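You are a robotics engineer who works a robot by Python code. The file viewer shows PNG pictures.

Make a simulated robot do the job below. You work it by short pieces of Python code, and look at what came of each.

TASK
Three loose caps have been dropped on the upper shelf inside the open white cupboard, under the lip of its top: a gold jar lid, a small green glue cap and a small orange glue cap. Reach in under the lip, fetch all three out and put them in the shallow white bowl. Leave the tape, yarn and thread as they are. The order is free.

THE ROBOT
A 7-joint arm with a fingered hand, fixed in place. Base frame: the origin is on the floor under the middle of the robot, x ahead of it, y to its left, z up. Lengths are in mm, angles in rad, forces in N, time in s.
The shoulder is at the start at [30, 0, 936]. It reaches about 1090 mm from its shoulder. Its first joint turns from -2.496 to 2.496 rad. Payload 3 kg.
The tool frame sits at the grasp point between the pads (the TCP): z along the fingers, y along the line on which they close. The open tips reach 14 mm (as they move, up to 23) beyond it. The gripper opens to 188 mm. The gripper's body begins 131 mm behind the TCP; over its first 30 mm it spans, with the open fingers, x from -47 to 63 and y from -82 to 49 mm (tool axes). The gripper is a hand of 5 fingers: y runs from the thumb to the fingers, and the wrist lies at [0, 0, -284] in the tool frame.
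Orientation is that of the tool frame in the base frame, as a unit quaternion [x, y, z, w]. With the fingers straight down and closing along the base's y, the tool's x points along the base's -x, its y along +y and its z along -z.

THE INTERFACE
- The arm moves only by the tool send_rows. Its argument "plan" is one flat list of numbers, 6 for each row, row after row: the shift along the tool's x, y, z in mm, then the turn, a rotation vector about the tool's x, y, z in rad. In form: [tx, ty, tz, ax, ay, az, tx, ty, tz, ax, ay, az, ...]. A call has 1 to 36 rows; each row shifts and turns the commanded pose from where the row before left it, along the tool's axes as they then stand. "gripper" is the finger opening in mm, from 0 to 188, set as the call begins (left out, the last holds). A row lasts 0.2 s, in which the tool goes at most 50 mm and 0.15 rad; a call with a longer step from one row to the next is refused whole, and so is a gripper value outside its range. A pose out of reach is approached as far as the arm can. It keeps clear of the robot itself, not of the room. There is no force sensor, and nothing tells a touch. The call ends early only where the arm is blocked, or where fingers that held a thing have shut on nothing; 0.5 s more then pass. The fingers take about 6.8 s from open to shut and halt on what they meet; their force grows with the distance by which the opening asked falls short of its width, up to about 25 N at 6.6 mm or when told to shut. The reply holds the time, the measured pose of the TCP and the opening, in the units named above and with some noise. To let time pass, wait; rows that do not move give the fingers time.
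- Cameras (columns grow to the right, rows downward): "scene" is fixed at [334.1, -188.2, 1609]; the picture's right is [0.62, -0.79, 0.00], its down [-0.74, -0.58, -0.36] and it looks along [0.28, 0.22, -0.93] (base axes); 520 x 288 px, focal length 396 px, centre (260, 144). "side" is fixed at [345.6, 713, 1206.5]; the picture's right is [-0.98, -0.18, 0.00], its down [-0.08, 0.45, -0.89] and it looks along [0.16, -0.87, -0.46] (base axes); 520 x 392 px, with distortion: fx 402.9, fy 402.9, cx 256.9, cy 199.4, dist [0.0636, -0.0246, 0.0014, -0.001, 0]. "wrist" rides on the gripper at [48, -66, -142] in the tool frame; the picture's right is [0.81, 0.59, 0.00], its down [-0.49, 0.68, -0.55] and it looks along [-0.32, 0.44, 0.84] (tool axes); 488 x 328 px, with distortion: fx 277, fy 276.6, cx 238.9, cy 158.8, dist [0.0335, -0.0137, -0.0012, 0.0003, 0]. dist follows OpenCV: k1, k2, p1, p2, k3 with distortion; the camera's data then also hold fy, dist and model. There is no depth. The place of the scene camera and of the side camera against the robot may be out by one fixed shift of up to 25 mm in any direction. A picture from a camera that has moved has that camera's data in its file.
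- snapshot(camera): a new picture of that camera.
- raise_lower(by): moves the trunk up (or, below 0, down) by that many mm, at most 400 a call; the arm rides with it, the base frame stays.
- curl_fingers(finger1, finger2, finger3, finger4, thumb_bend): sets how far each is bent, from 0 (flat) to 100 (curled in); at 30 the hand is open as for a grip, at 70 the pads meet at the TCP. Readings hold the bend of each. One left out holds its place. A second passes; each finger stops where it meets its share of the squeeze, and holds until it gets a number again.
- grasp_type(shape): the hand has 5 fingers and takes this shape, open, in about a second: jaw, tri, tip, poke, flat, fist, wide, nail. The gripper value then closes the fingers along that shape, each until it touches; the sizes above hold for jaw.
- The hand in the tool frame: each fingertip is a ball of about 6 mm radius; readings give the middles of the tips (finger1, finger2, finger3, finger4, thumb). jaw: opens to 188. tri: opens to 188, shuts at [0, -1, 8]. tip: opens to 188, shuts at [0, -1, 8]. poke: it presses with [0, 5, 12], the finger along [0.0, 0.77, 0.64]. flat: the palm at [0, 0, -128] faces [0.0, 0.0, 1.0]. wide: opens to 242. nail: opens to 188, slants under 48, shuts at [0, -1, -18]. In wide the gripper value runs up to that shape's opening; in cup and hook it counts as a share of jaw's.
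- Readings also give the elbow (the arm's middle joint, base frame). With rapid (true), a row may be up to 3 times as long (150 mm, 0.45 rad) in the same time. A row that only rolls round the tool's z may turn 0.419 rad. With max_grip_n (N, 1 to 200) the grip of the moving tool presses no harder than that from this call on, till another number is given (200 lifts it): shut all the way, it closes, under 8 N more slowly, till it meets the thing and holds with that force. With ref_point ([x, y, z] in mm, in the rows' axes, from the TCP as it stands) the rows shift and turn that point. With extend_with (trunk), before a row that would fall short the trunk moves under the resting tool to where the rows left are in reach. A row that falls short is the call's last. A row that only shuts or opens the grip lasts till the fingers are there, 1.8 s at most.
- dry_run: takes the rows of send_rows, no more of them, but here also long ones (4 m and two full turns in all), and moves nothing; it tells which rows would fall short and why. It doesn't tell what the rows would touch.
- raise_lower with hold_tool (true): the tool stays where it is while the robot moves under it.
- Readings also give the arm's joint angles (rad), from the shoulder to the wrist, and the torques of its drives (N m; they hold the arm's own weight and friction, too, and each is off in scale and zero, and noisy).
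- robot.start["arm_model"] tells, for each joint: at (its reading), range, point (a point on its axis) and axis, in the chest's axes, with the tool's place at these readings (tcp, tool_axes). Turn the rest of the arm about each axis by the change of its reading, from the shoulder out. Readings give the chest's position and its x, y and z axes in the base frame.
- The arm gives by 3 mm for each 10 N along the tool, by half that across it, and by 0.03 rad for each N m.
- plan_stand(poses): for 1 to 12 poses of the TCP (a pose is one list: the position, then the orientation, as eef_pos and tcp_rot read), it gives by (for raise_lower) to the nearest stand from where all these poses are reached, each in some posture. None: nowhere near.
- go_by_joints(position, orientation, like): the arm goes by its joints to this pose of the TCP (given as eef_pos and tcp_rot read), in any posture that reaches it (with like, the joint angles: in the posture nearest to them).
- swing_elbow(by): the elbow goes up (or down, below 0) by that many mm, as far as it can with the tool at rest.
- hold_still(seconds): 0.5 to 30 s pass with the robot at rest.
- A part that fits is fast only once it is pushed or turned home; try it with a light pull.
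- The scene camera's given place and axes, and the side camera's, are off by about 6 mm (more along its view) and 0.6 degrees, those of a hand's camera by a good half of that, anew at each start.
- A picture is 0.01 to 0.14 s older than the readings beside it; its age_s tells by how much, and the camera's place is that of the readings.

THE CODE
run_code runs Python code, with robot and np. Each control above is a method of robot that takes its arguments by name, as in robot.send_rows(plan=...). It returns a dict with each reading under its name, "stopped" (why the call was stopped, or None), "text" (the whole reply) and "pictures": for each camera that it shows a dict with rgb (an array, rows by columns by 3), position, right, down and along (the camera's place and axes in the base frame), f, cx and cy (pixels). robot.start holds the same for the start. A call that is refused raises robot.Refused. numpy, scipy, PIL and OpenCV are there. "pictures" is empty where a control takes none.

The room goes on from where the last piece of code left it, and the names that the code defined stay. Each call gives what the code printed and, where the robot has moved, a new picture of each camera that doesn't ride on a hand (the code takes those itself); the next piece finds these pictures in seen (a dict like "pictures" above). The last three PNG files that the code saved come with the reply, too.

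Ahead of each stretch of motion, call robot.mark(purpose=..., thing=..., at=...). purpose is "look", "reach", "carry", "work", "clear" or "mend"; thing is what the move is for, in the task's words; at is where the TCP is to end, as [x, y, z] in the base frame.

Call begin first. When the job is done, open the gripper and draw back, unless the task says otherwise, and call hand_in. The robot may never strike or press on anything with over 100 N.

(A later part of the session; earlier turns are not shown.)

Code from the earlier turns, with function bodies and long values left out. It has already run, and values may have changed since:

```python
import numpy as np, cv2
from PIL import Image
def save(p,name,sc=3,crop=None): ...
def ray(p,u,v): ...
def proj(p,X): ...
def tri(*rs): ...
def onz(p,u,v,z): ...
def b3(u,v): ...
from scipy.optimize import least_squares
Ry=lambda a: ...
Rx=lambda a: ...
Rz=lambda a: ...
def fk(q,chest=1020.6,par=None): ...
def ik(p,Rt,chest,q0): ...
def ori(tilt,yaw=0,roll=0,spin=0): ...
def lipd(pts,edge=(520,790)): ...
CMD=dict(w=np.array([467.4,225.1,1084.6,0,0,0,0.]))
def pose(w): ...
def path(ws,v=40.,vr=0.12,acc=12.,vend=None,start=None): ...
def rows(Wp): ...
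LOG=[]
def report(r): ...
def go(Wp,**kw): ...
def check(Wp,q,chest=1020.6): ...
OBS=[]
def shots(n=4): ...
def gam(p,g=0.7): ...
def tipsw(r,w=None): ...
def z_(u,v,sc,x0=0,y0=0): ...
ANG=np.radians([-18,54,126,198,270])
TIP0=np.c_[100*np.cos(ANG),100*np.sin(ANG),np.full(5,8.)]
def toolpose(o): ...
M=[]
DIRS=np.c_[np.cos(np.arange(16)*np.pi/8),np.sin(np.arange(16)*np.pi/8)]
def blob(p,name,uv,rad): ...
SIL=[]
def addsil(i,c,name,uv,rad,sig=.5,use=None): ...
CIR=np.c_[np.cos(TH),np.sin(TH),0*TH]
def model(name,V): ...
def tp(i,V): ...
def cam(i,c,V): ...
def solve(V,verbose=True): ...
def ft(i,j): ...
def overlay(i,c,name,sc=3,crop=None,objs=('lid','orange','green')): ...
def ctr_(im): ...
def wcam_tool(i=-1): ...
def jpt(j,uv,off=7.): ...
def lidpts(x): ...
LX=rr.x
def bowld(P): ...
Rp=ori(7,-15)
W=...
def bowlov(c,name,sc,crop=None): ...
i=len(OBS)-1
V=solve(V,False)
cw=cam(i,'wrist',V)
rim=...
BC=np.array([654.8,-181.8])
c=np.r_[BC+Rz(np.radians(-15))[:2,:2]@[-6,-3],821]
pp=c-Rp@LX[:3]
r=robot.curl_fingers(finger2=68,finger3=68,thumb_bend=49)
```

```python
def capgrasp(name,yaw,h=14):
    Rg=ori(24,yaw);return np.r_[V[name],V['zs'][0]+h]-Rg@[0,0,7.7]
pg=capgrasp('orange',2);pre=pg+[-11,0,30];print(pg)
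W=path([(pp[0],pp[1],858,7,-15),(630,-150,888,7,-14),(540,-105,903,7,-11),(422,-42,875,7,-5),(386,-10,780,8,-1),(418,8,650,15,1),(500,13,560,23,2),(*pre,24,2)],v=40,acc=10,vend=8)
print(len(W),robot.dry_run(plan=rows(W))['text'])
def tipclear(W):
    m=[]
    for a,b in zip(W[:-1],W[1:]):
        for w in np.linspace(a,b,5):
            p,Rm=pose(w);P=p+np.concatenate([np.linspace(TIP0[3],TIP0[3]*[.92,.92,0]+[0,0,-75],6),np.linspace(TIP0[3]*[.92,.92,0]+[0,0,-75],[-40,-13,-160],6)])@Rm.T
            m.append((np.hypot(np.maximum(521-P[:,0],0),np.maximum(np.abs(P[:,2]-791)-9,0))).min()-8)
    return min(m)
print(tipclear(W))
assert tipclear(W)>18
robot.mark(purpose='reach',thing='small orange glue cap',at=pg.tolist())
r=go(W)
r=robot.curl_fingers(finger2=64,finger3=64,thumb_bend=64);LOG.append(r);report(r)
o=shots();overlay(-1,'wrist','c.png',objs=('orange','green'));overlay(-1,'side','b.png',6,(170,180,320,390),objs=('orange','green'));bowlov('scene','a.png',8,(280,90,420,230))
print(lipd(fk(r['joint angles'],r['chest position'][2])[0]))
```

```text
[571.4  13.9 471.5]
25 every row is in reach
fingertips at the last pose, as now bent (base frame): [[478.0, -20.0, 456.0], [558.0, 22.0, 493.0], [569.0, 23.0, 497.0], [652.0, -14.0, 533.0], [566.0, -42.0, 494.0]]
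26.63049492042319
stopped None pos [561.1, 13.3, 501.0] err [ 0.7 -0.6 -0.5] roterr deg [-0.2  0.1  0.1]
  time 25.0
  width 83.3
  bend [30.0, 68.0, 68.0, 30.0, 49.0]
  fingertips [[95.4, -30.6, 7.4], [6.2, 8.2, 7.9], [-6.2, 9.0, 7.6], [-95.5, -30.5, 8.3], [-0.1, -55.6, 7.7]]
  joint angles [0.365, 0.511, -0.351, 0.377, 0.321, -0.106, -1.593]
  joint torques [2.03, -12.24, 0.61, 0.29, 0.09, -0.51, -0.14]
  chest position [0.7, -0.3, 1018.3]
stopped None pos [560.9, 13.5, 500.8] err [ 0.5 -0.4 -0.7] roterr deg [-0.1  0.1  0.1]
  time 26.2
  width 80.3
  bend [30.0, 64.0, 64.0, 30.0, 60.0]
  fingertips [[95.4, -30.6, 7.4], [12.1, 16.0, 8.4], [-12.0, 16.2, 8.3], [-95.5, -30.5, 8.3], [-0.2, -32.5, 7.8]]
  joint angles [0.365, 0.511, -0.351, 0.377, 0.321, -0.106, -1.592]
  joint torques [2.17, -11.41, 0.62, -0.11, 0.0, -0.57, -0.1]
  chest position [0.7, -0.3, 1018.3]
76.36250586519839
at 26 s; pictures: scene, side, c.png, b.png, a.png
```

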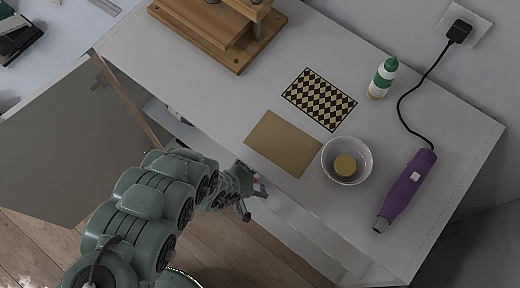

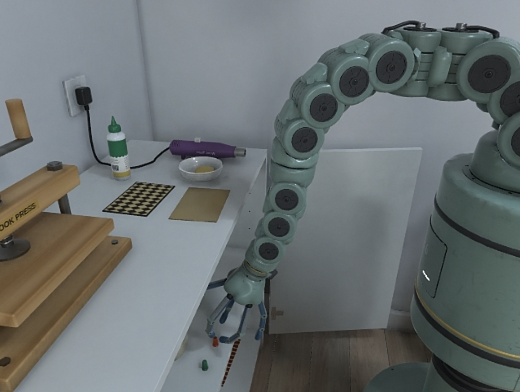

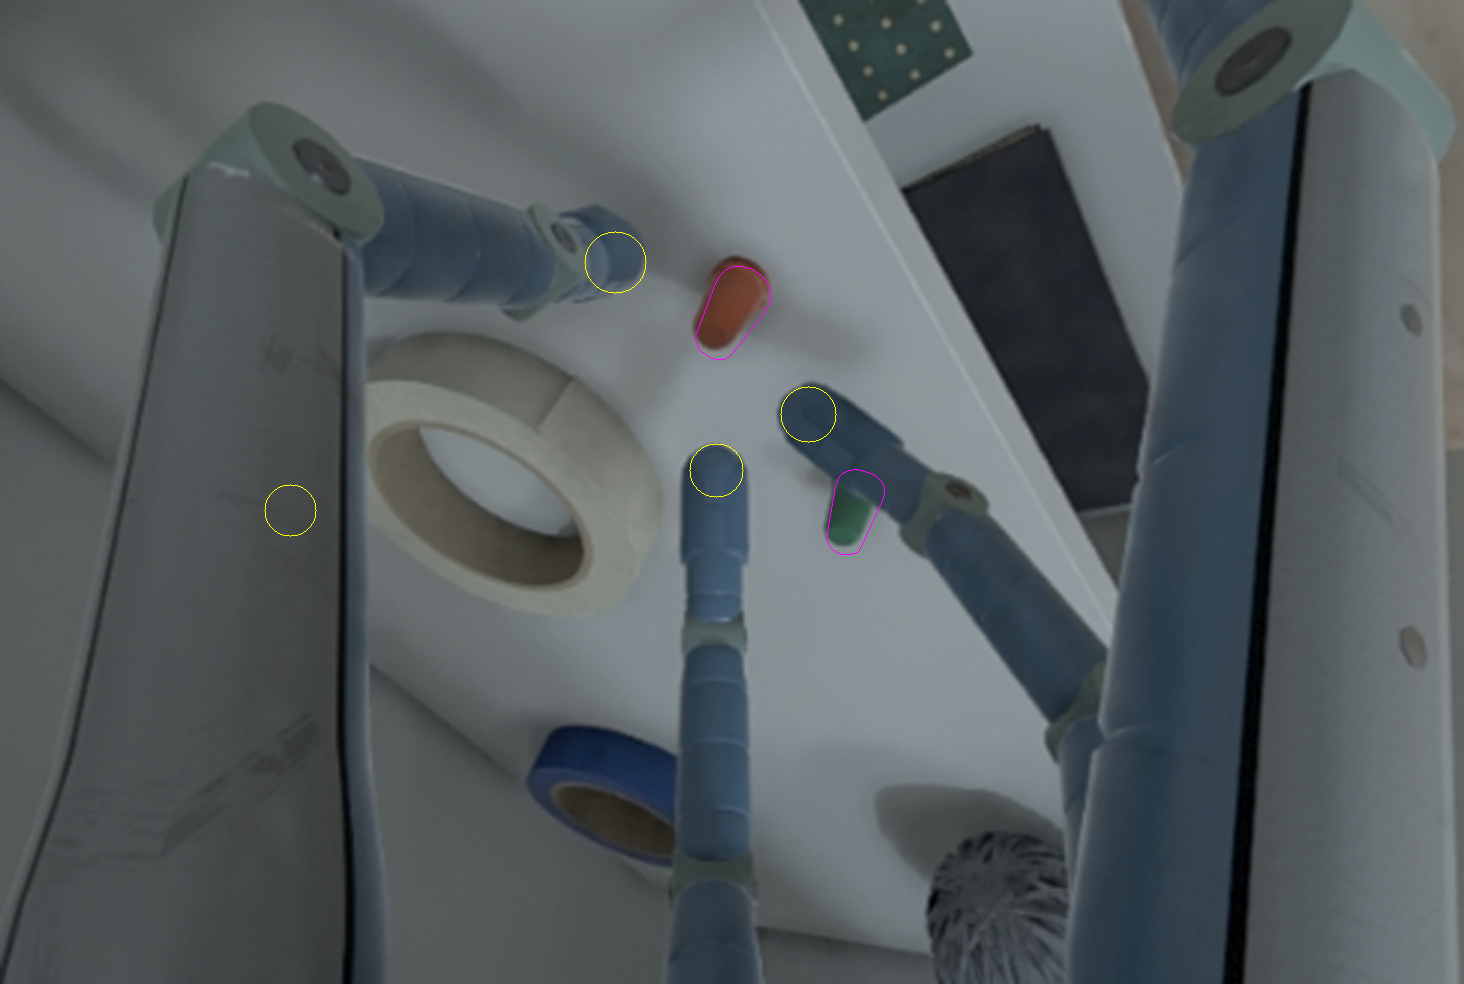

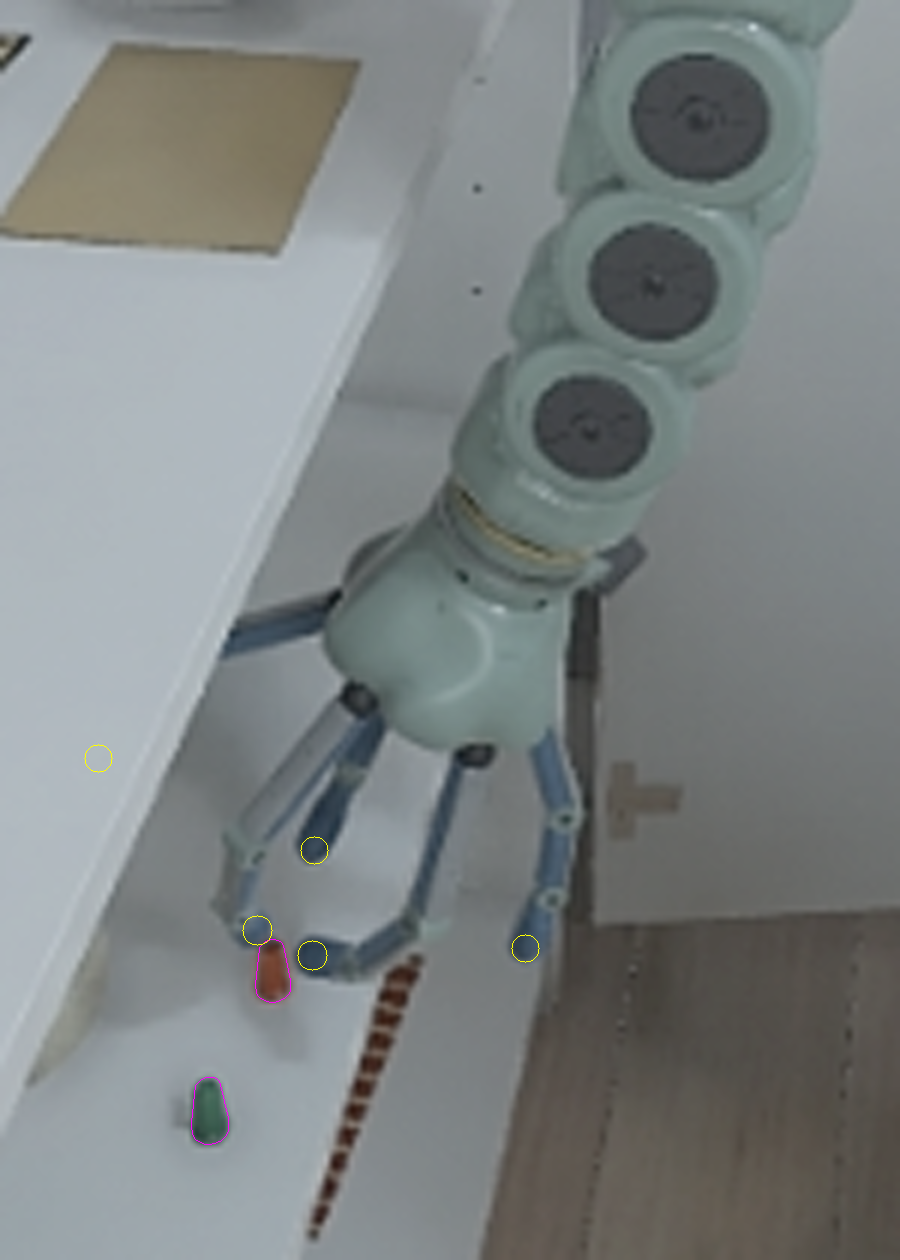

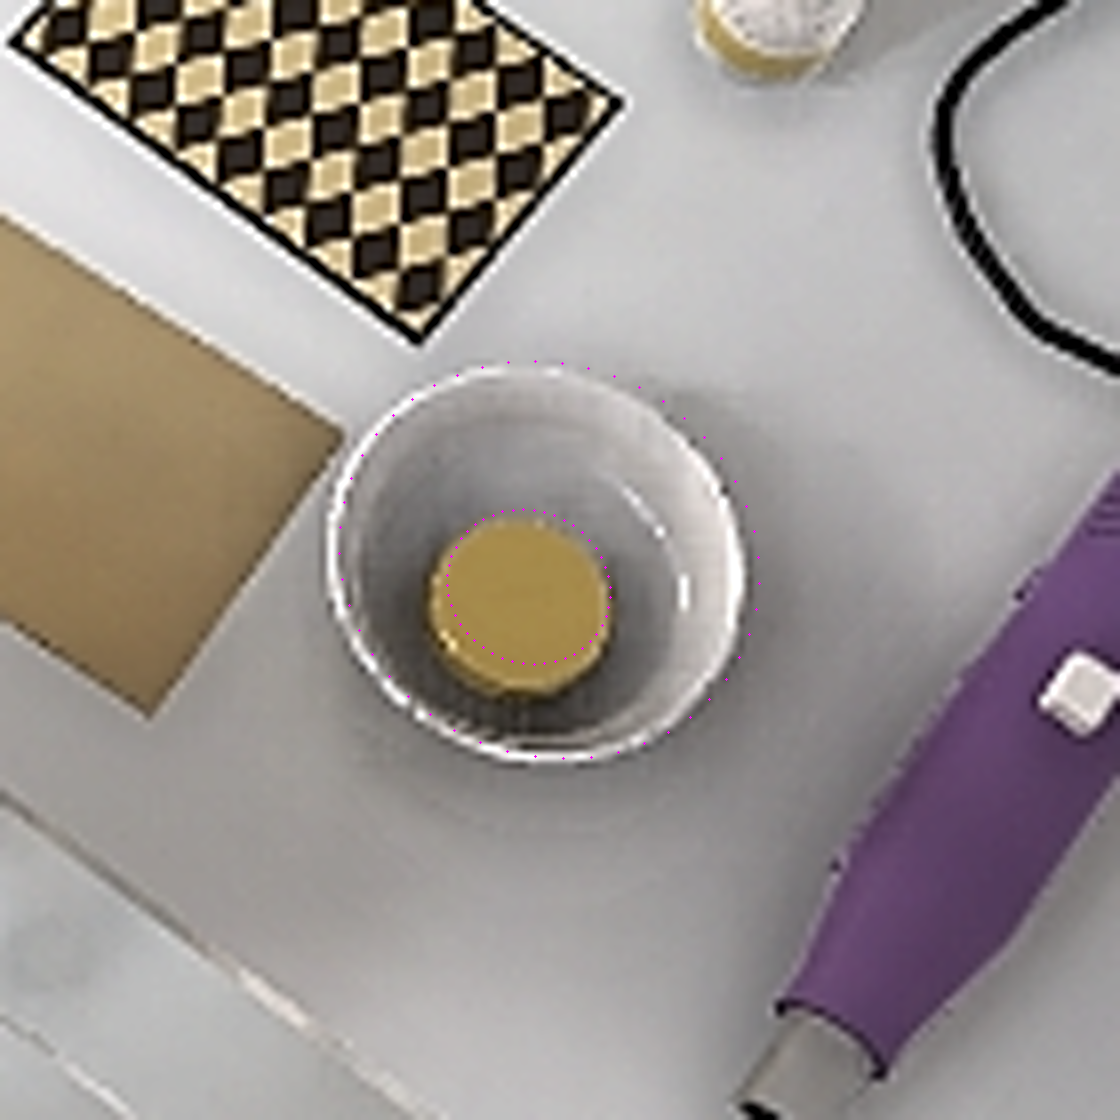

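```python
i=len(OBS)-1
addsil(i,'wrist','orange',(244,101),24)
M.append((i,'wrist','pt','dots',z_(973,54,3),.6));M.append((4,'wrist','pt','dots',z_(1090,166,3),.6))
V=solve(V,False)
off=tp(i,V)[0]-CMD['w'][:3];print('hand minus command',off)
pg=capgrasp('orange',2,13.5)-off;print(pg)
assert np.abs(off).max()<3
robot.mark(purpose='reach',thing='small orange glue cap',at=pg.tolist())
r=go(path([(pg[0]-3,pg[1],pg[2]+12,24,2),(*pg,24,2)],v=10,acc=6,vend=2.5),max_grip_n=8)
o=shots();overlay(-1,'wrist','c.png',8,(170,50,320,190),objs=('orange','green'));overlay(-1,'side','b.png',12,(180,300,270,385),objs=('orange','green'))
print(tipsw(r))
```

```text
shift [4.77, -9.61, 8.88] +- [3.1 3.7 3.8]
scene [-1.13, 0.01, -7.2, -0.39, -0.13, 0.03] +- [3.4 3.1 3.9 0.1 0.1 0.1]
side [-1.54, 0.13, 6.79, -0.03, 0.31, -0.48] +- [3.  3.4 4.1 0.1 0.1 0.1]
wrist [0.34, 6.3, 1.18, 0.32, 0.15, -0.09] +- [0.5 0.6 0.7 0.1 0.1 0.1]
zs [450.3] +- [0.7]
zt [799.63] +- [0.7]
lid [580.25, -86.1] +- [0.7 0.4]
orange [574.49, 13.55] +- [0.6 0.5]
green [579.3, 82.72] +- [0.7 0.6]
lidsz [23.45, 14.38] +- [0.2 0.5]
capsz [7.02, 4.46, 23.25] +- [0.2 0.4 0.6]
(1, 'wrist', array([58.8, 80.9,  8. ]), array([2. , 0.3]))
(1, 'wrist', array([-58.8,  80.9,   8. ]), array([ 0.3, -1.3]))
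(1, 'wrist', array([-95.1, -30.9,   8. ]), array([-1.3, -0.5]))
(2, 'wrist', array([23.2, 32. , 14. ]), array([-1.4,  1.5]))
(2, 'wrist', array([-23. ,  31.7,  13.7]), array([ 0.5, -2.6]))
(3, 'wrist', array([4.8, 6.6, 7.6]), array([-0.5,  1.1]))
(3, 'wrist', array([-6.4,  8.8,  8.1]), array([ 0.6, -1.9]))
(3, 'wrist', array([ -0. , -69.6,   7.6]), array([-1.2,  3. ]))
(7, 'scene', array([ 95.1, -30.9,   8. ]), array([ 1.2, -0.3]))
hand minus command [ 0.8  0.7 -0.1]
[570.6  12.7 470.9]
stopped None pos [570.2, 13.5, 471.0] err [-0.4  0.8  0.1] roterr deg [-0.1  0.1  0.1]
  time 27.6
  width 80.7
  bend [30.0, 64.0, 64.0, 30.0, 64.0]
  fingertips [[95.4, -30.6, 7.4], [12.1, 16.0, 8.4], [-12.0, 16.2, 8.3], [-95.5, -30.5, 8.3], [-0.3, -20.6, 7.5]]
  joint angles [0.284, 0.55, -0.243, 0.347, 0.333, -0.105, -1.754]
  joint torques [2.29, -13.47, 0.1, -0.41, -0.03, -0.58, -0.09]
  chest position [0.7, -0.3, 1018.3]
[[487.2 -20.2 425.6]
 [562.   29.2 458.4]
 [583.9  30.2 468.2]
 [661.9 -13.6 502.2]
 [574.3  -7.  464.3]]
at 28 s; pictures: scene, side, c.png, b.png
```

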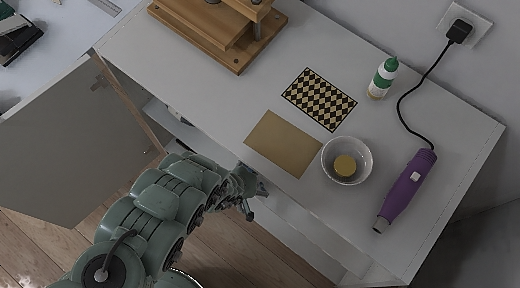

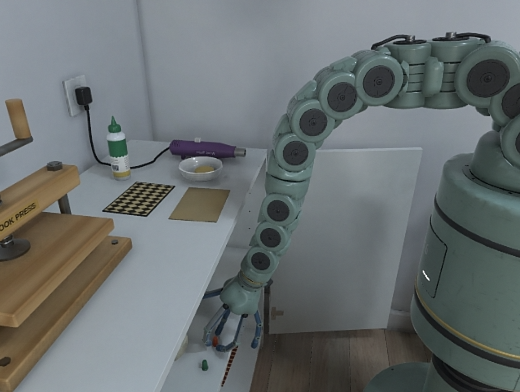

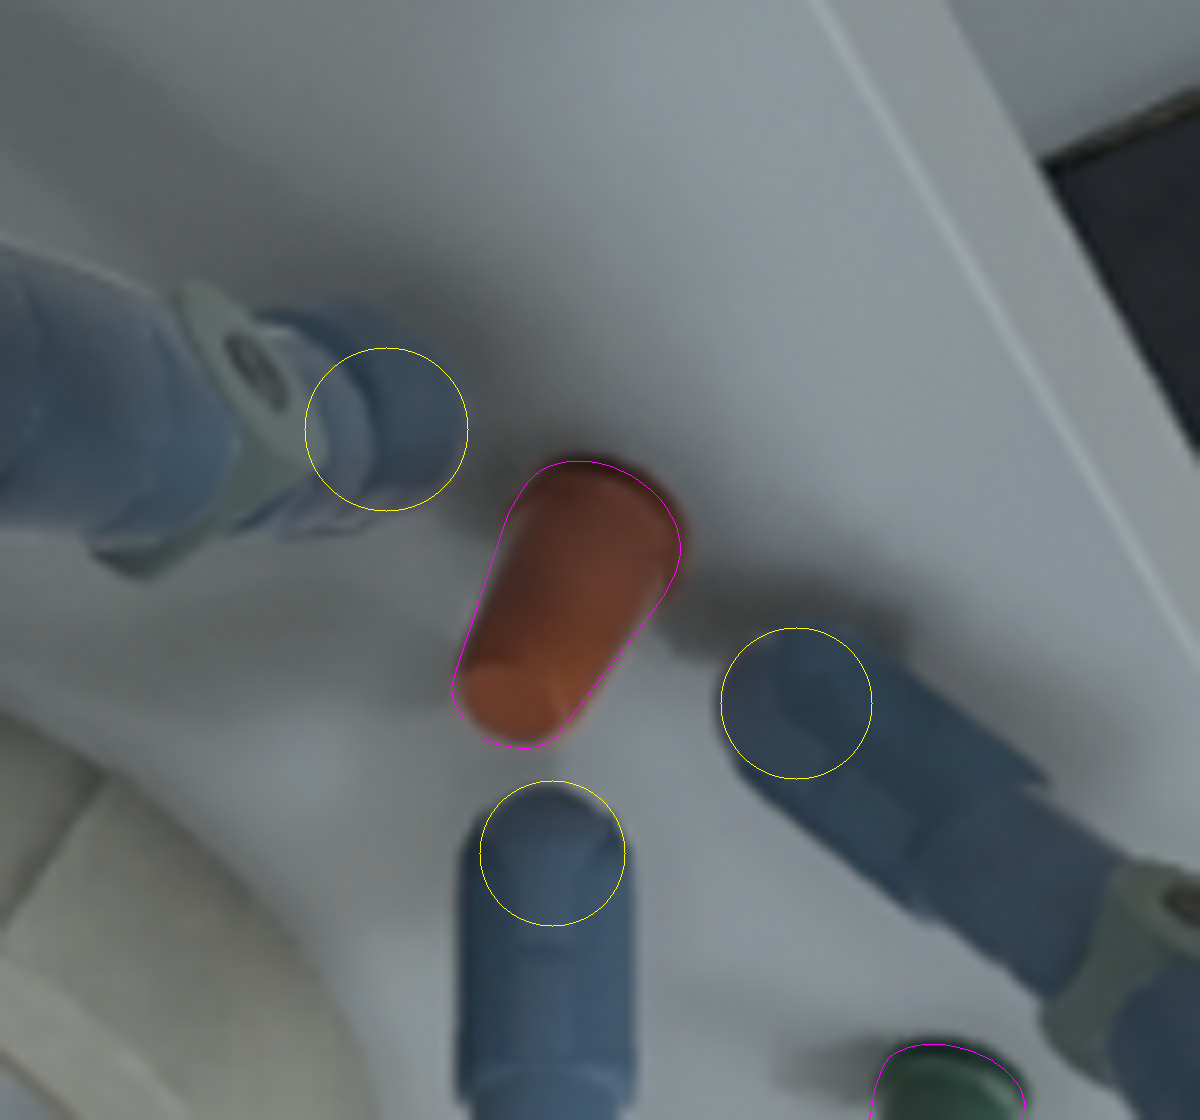

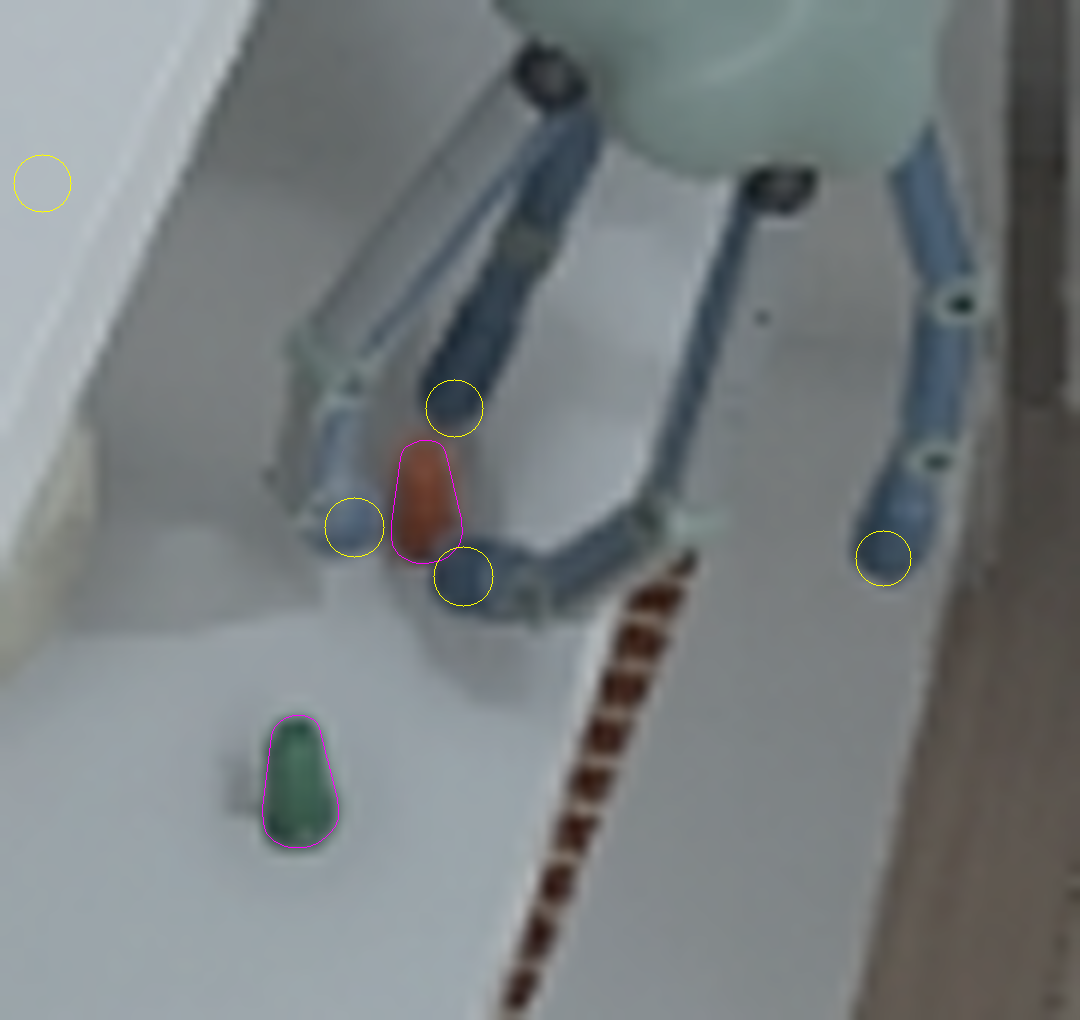

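```python
addsil(len(OBS)-1,'wrist','orange',(241,125),26)
r=robot.curl_fingers(finger2=71,finger3=71,thumb_bend=71);LOG.append(r);report(r)
o=shots();overlay(-1,'wrist','c.png',8,(170,50,320,190),objs=('orange','green'));overlay(-1,'side','b.png',12,(180,300,270,385),objs=('green',))
```

```text
stopped None pos [569.8, 13.4, 471.1] err [-0.8  0.7  0.2] roterr deg [-0.1  0.1  0.1]
  time 28.9
  width 82.8
  bend [30.0, 68.0, 67.0, 30.0, 69.0]
  fingertips [[95.4, -30.6, 7.4], [6.1, 8.2, 8.4], [-7.5, 10.3, 8.1], [-95.5, -30.5, 8.3], [0.5, -9.5, 8.4]]
  joint angles [0.284, 0.55, -0.244, 0.347, 0.333, -0.106, -1.752]
  joint torques [1.97, -12.45, 0.3, -0.31, -0.03, -0.55, -0.14]
  chest position [0.7, -0.3, 1018.3]
at 29 s; pictures: scene, side, c.png, b.png
```

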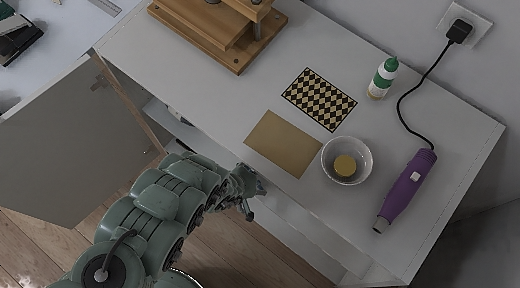

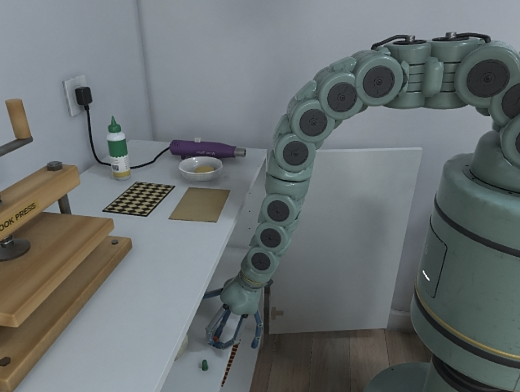

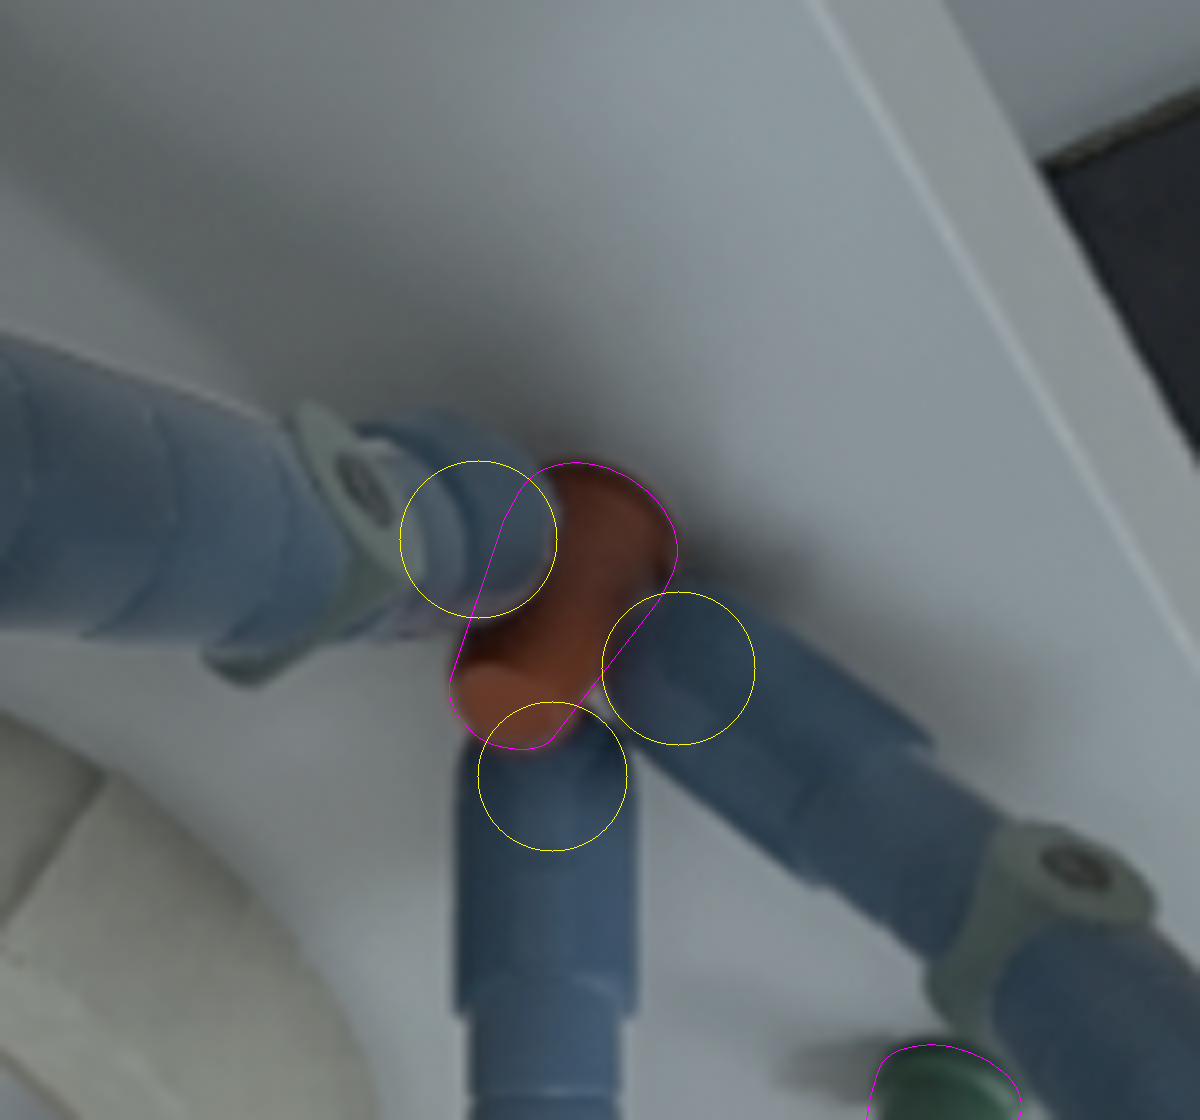

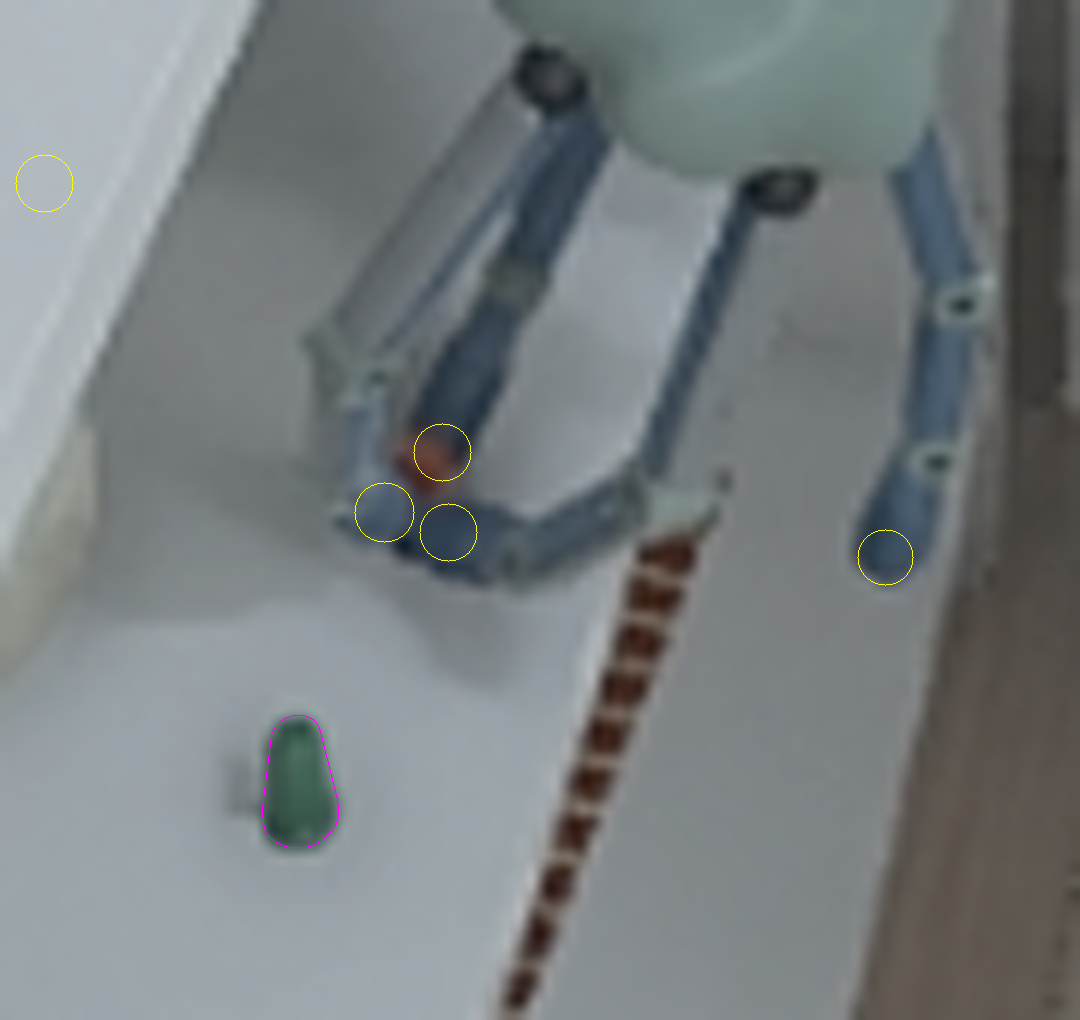

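```python
robot.mark(purpose='carry',thing='small orange glue cap',at=[560,13,498])
r=go(path([(pg[0]-2,pg[1],pg[2]+12,24,2),(560,13,498,24,2)],v=12,acc=5,vend=8))
o=shots();overlay(-1,'wrist','c.png',8,(170,50,320,190),objs=('green',))
cs=cam(-1,'scene',V)
BC=onz(cs,*z_(537,563,8,280,90),834)[:2]+[.3,-.7];LC=onz(cs,*z_(521,603,8,280,90),822);print(BC,LC)
def lidd(P): return np.hypot(np.maximum(np.linalg.norm(P[:,:2]-LC[:2],axis=1)-23.5,0),np.maximum(P[:,2]-823,0)).min()
capP=(np.concatenate([CIR*a+[0,0,b-13.5] for a,b in[(7,0),(7,3),(4.5,23)]]))@ori(24)+[0,0,8]
def fing(j,r_): u=np.r_[np.cos(ANG[j]),np.sin(ANG[j]),0];return np.linspace(u*r_+[0,0,8],u*(r_+24)+[0,0,-19],12)
def evalp(az,rad,z,yaw,t=8):
    Rp=ori(t,yaw);c=np.r_[BC+rad*np.array([np.cos(np.radians(az)),np.sin(np.radians(az))]),z];p=c-Rp@[0,0,8]
    F=np.concatenate([fing(j,r_) for j in(1,2,4) for r_ in(10,16)])@Rp.T+p
    return p,np.array([bowld(p+capP@Rp.T),lidd(p+capP@Rp.T),bowld(F)-7.5,lidd(F)-6.5])
for az,yaw in[(-15,0),(-10,0),(0,10),(30,30),(40,30),(45,45)]:
    for rad in(28,31):
        for z in(827,830): print(az,yaw,rad,z,*evalp(az,rad,z,yaw))
```

```text
stopped None pos [560.3, 12.5, 497.8] err [ 0.3 -0.5 -0.2] roterr deg [-0.1 -0.   0.1]
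  time 30.4
  width 83.9
  bend [30.0, 70.0, 69.0, 30.0, 70.0]
  fingertips [[95.4, -30.6, 7.4], [3.7, 6.4, 7.4], [-5.2, 6.6, 8.3], [-95.5, -30.5, 8.3], [0.2, -4.4, 7.6]]
  joint angles [0.354, 0.515, -0.335, 0.377, 0.307, -0.11, -1.6]
  joint torques [2.39, -12.02, 0.68, -0.61, -0.07, -0.61, -0.16]
  chest position [0.7, -0.3, 1018.3]
[ 651.2 -181.3] [ 643.8 -183.2  822. ]
-15 0 28 827 [ 677.2 -188.6  834.9] [ 3.3  1.   2.8 -2.6]
-15 0 28 830 [ 677.2 -188.6  837.9] [ 6.1  1.   4.4 -0.2]
-15 0 31 827 [ 680.1 -189.4  834.9] [ 2.2  4.   0.9 -0.5]
-15 0 31 830 [ 680.1 -189.4  837.9] [4.8 4.  2.2 1.3]
-10 0 28 827 [ 677.7 -186.2  834.9] [ 3.3  1.2  1.9 -1.6]
-10 0 28 830 [ 677.7 -186.2  837.9] [6.1 1.2 3.4 0.5]
-10 0 31 827 [ 680.7 -186.7  834.9] [ 2.2  4.2 -0.2  0.7]
-10 0 31 830 [ 680.7 -186.7  837.9] [4.8 4.2 1.2 2.3]
0 10 28 827 [ 678.1 -181.5  834.9] [ 3.3  1.6  1.9 -1.8]
0 10 28 830 [ 678.1 -181.5  837.9] [6.1 1.6 3.4 0.4]
0 10 31 827 [ 681.1 -181.5  834.9] [ 2.2  4.6 -0.2  0.5]
0 10 31 830 [ 681.1 -181.5  837.9] [4.8 4.6 1.2 2.1]
30 30 28 827 [ 674.5 -167.9  834.9] [ 3.3  1.5  0.  -1. ]
30 30 28 830 [ 674.5 -167.9  837.9] [6.1 1.5 1.5 0.9]
30 30 31 827 [ 677.1 -166.4  834.9] [ 2.2  4.5 -2.3  1.5]
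30 30 31 830 [ 677.1 -166.4  837.9] [ 4.9  4.5 -0.8  3. ]
40 30 28 827 [ 671.7 -163.9  834.9] [ 3.3  1.1 -1.5  0.6]
40 30 28 830 [ 671.7 -163.9  837.9] [6.1 1.1 0.1 2.2]
40 30 31 827 [ 674.  -162.   834.9] [ 2.2  4.1 -4.   3.3]
40 30 31 830 [ 674.  -162.   837.9] [ 4.8  4.1 -2.4  4.5]
45 45 28 827 [ 670.3 -162.3  834.9] [ 3.3  0.9  0.  -2.2]
45 45 28 830 [ 670.3 -162.3  837.9] [6.1 0.9 1.5 0.1]
45 45 31 827 [ 672.4 -160.2  834.9] [ 2.2  3.9 -2.3  0.3]
45 45 31 830 [ 672.4 -160.2  837.9] [ 4.9  3.9 -0.8  1.9]
at 30 s; pictures: scene, side, c.png
```

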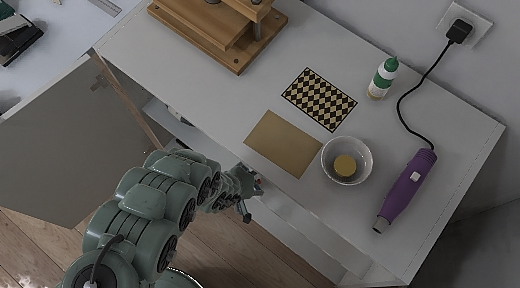

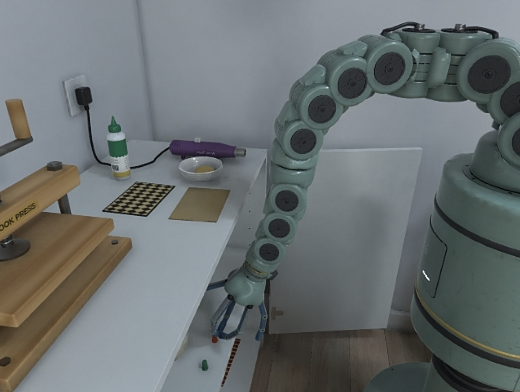

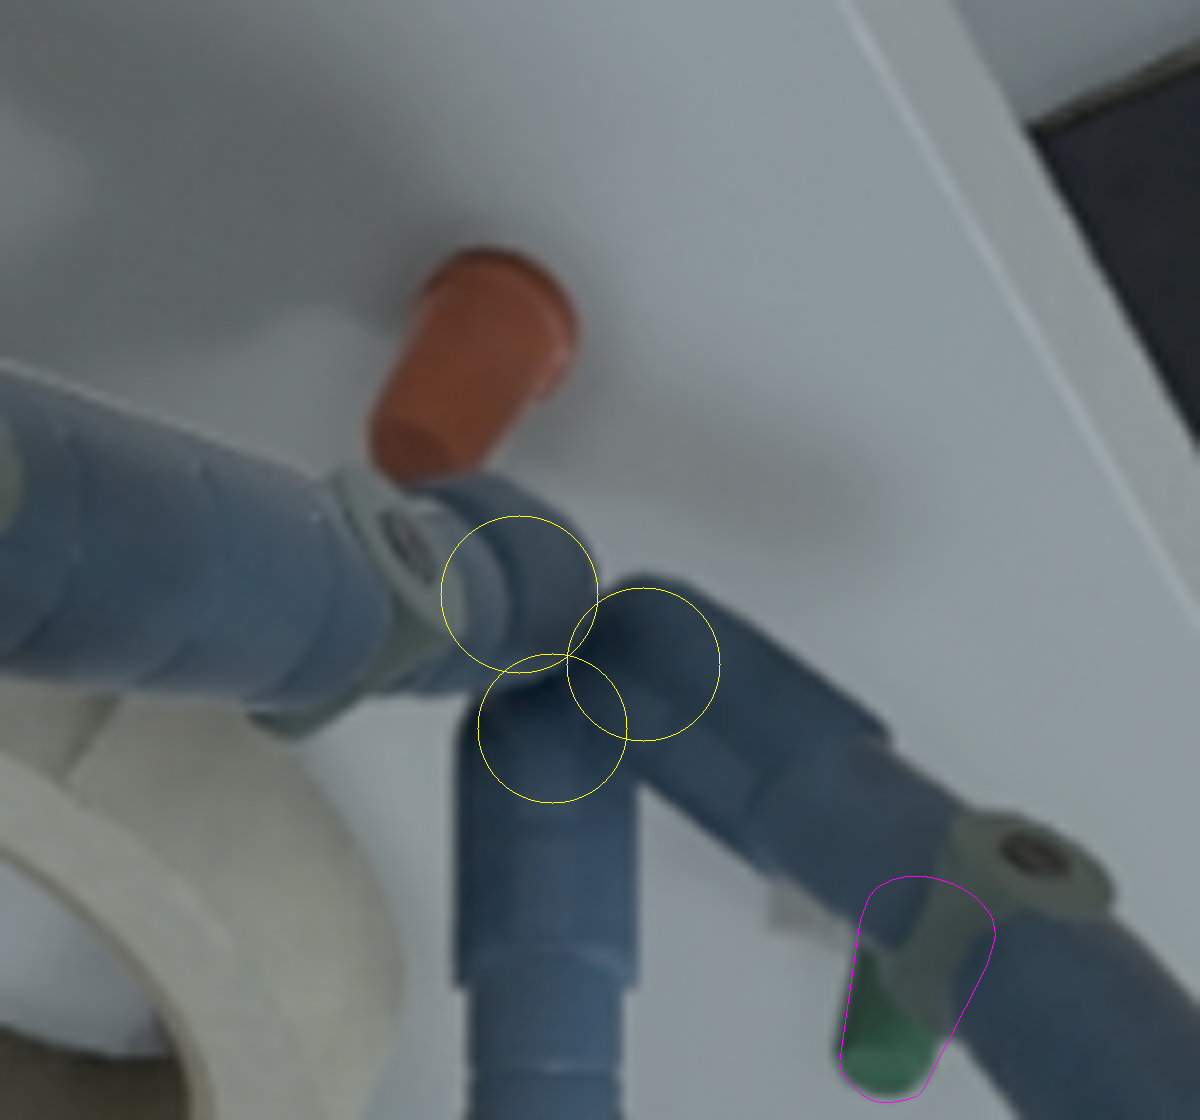

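```python
i=len(OBS)-1
V=solve(V,False)
def fitcap(i,name,uv,rad,use=np.ones(16)):
    sup=blob(OBS[i]['wrist'],name,uv,rad);c=cam(i,'wrist',V)
    rr=least_squares(lambda x:((proj(c,model(name,{**V,name:x}))@DIRS.T).max(0)-sup)*use,V[name]);print(rr.x,np.abs(rr.fun).max());return rr.x
new=fitcap(i,'orange',(229,96),24)
print('moved',new-V['orange'])
t,Rm=tp(i-2,V);print('cap in hand before closing',Rm.T@(np.r_[V['orange'],V['zs']+13.5]-t),'hand-cmd',t-OBS[i-2]['w'][:3])
save(gam(o['wrist']),'c.png');save(gam(o['side']),'b.png',12,(180,300,270,385))
```

```text
shift [4.87, -9.67, 8.87] +- [3.1 3.7 3.8]
scene [-1.06, -0.06, -7.2, -0.4, -0.14, 0.02] +- [3.4 3.1 3.9 0.1 0.1 0.1]
side [-1.46, 0.16, 6.75, -0.03, 0.31, -0.49] +- [3.  3.4 4.1 0.1 0.1 0.1]
wrist [0.25, 6.31, 1.24, 0.32, 0.17, -0.1] +- [0.5 0.5 0.7 0.1 0.1 0.1]
zs [450.45] +- [0.7]
zt [799.61] +- [0.7]
lid [580.12, -86.06] +- [0.6 0.4]
orange [574.32, 13.58] +- [0.6 0.4]
green [579.15, 82.71] +- [0.6 0.5]
lidsz [23.44, 14.33] +- [0.2 0.5]
capsz [7.15, 4.58, 23.05] +- [0.2 0.3 0.5]
(1, 'wrist', array([58.8, 80.9,  8. ]), array([2.1, 0.3]))
(1, 'wrist', array([-58.8,  80.9,   8. ]), array([ 0.2, -1.2]))
(1, 'wrist', array([-95.1, -30.9,   8. ]), array([-1.3, -0.5]))
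(2, 'wrist', array([23.2, 32. , 14. ]), array([-1.4,  1.5]))
(2, 'wrist', array([-23. ,  31.7,  13.7]), array([ 0.5, -2.5]))
(3, 'wrist', array([4.8, 6.6, 7.6]), array([-0.4,  1.1]))
(3, 'wrist', array([-6.4,  8.8,  8.1]), array([ 0.6, -1.9]))
(3, 'wrist', array([ -0. , -69.6,   7.6]), array([-1.1,  2.9]))
(7, 'scene', array([ 95.1, -30.9,   8. ]), array([ 1.2, -0.3]))
[579.1   1.9] 1.7288918073042083
moved [  4.7 -11.6]
cap in hand before closing [-0.6  0.   8. ] hand-cmd [-0.1  0.7  0.1]
at 30 s; pictures: c.png, b.png
```

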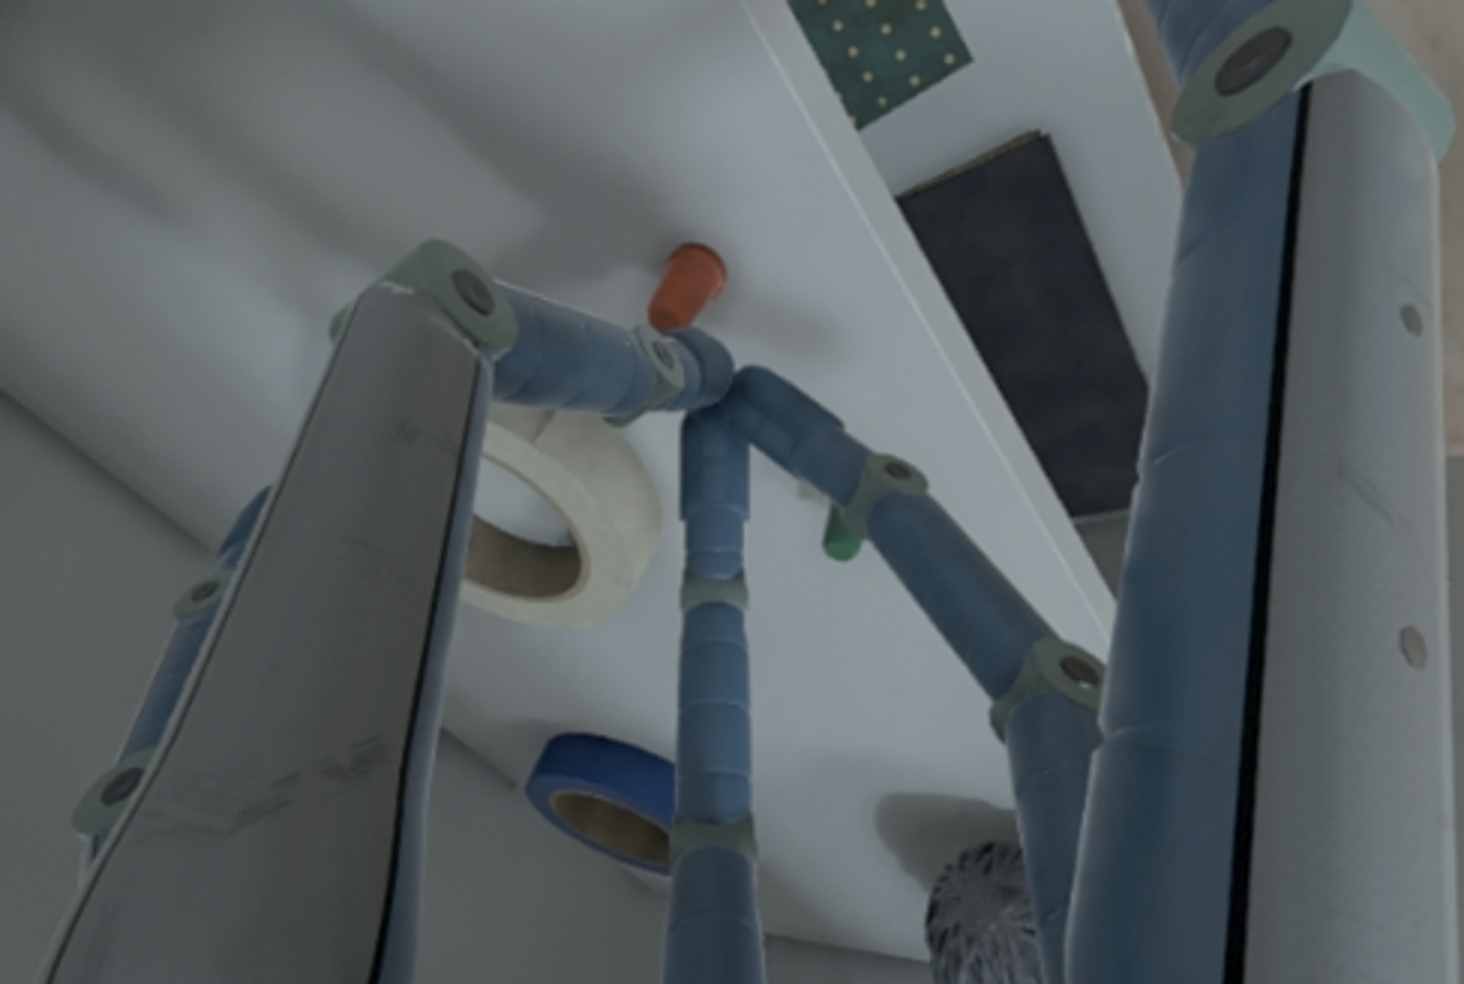

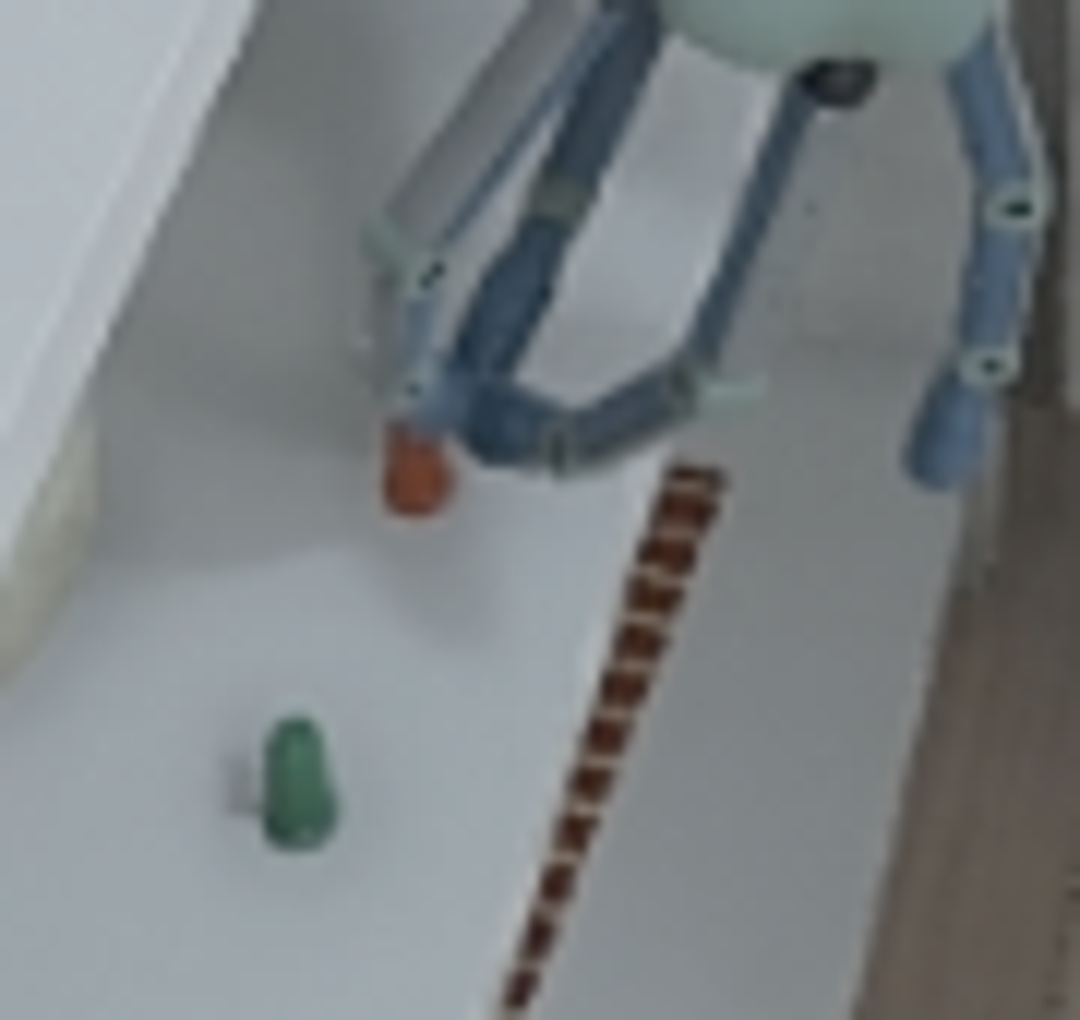

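```python
SIL=[x for x in SIL];OLD_ORANGE=V['orange'].copy();V['orange']=new
off=np.array([.2,.7,0])
pg=capgrasp('orange',2,14.5)-off;pre=pg+[-9,0,25];print(pg)
robot.mark(purpose='mend',thing='small orange glue cap',at=pg.tolist())
r=go(path([(*pre,24,2)],v=2,acc=2),gripper=26,max_grip_n=8)
o=shots();overlay(-1,'wrist','c.png',objs=('orange','green'));overlay(-1,'side','b.png',12,(180,300,270,385),objs=('orange','green'))
```

```text
[575.7   1.1 472. ]
stopped None pos [566.7, 1.7, 497.5] err [-0.   0.6  0.5] roterr deg [-0.1  0.2  0.1]
  time 32.5
  width 30.0
  bend [60.0, 65.0, 64.0, 60.0, 65.0]
  fingertips [[27.3, -8.8, 8.0], [10.9, 15.2, 6.9], [-10.6, 16.0, 8.2], [-26.5, -9.2, 7.9], [-0.2, -18.6, 7.7]]
  joint angles [0.372, 0.518, -0.318, 0.368, 0.281, -0.105, -1.628]
  joint torques [1.83, -12.4, 0.77, -0.4, 0.06, -0.58, -0.12]
  chest position [0.7, -0.3, 1018.3]
at 32 s; pictures: scene, side, c.png, b.png
```

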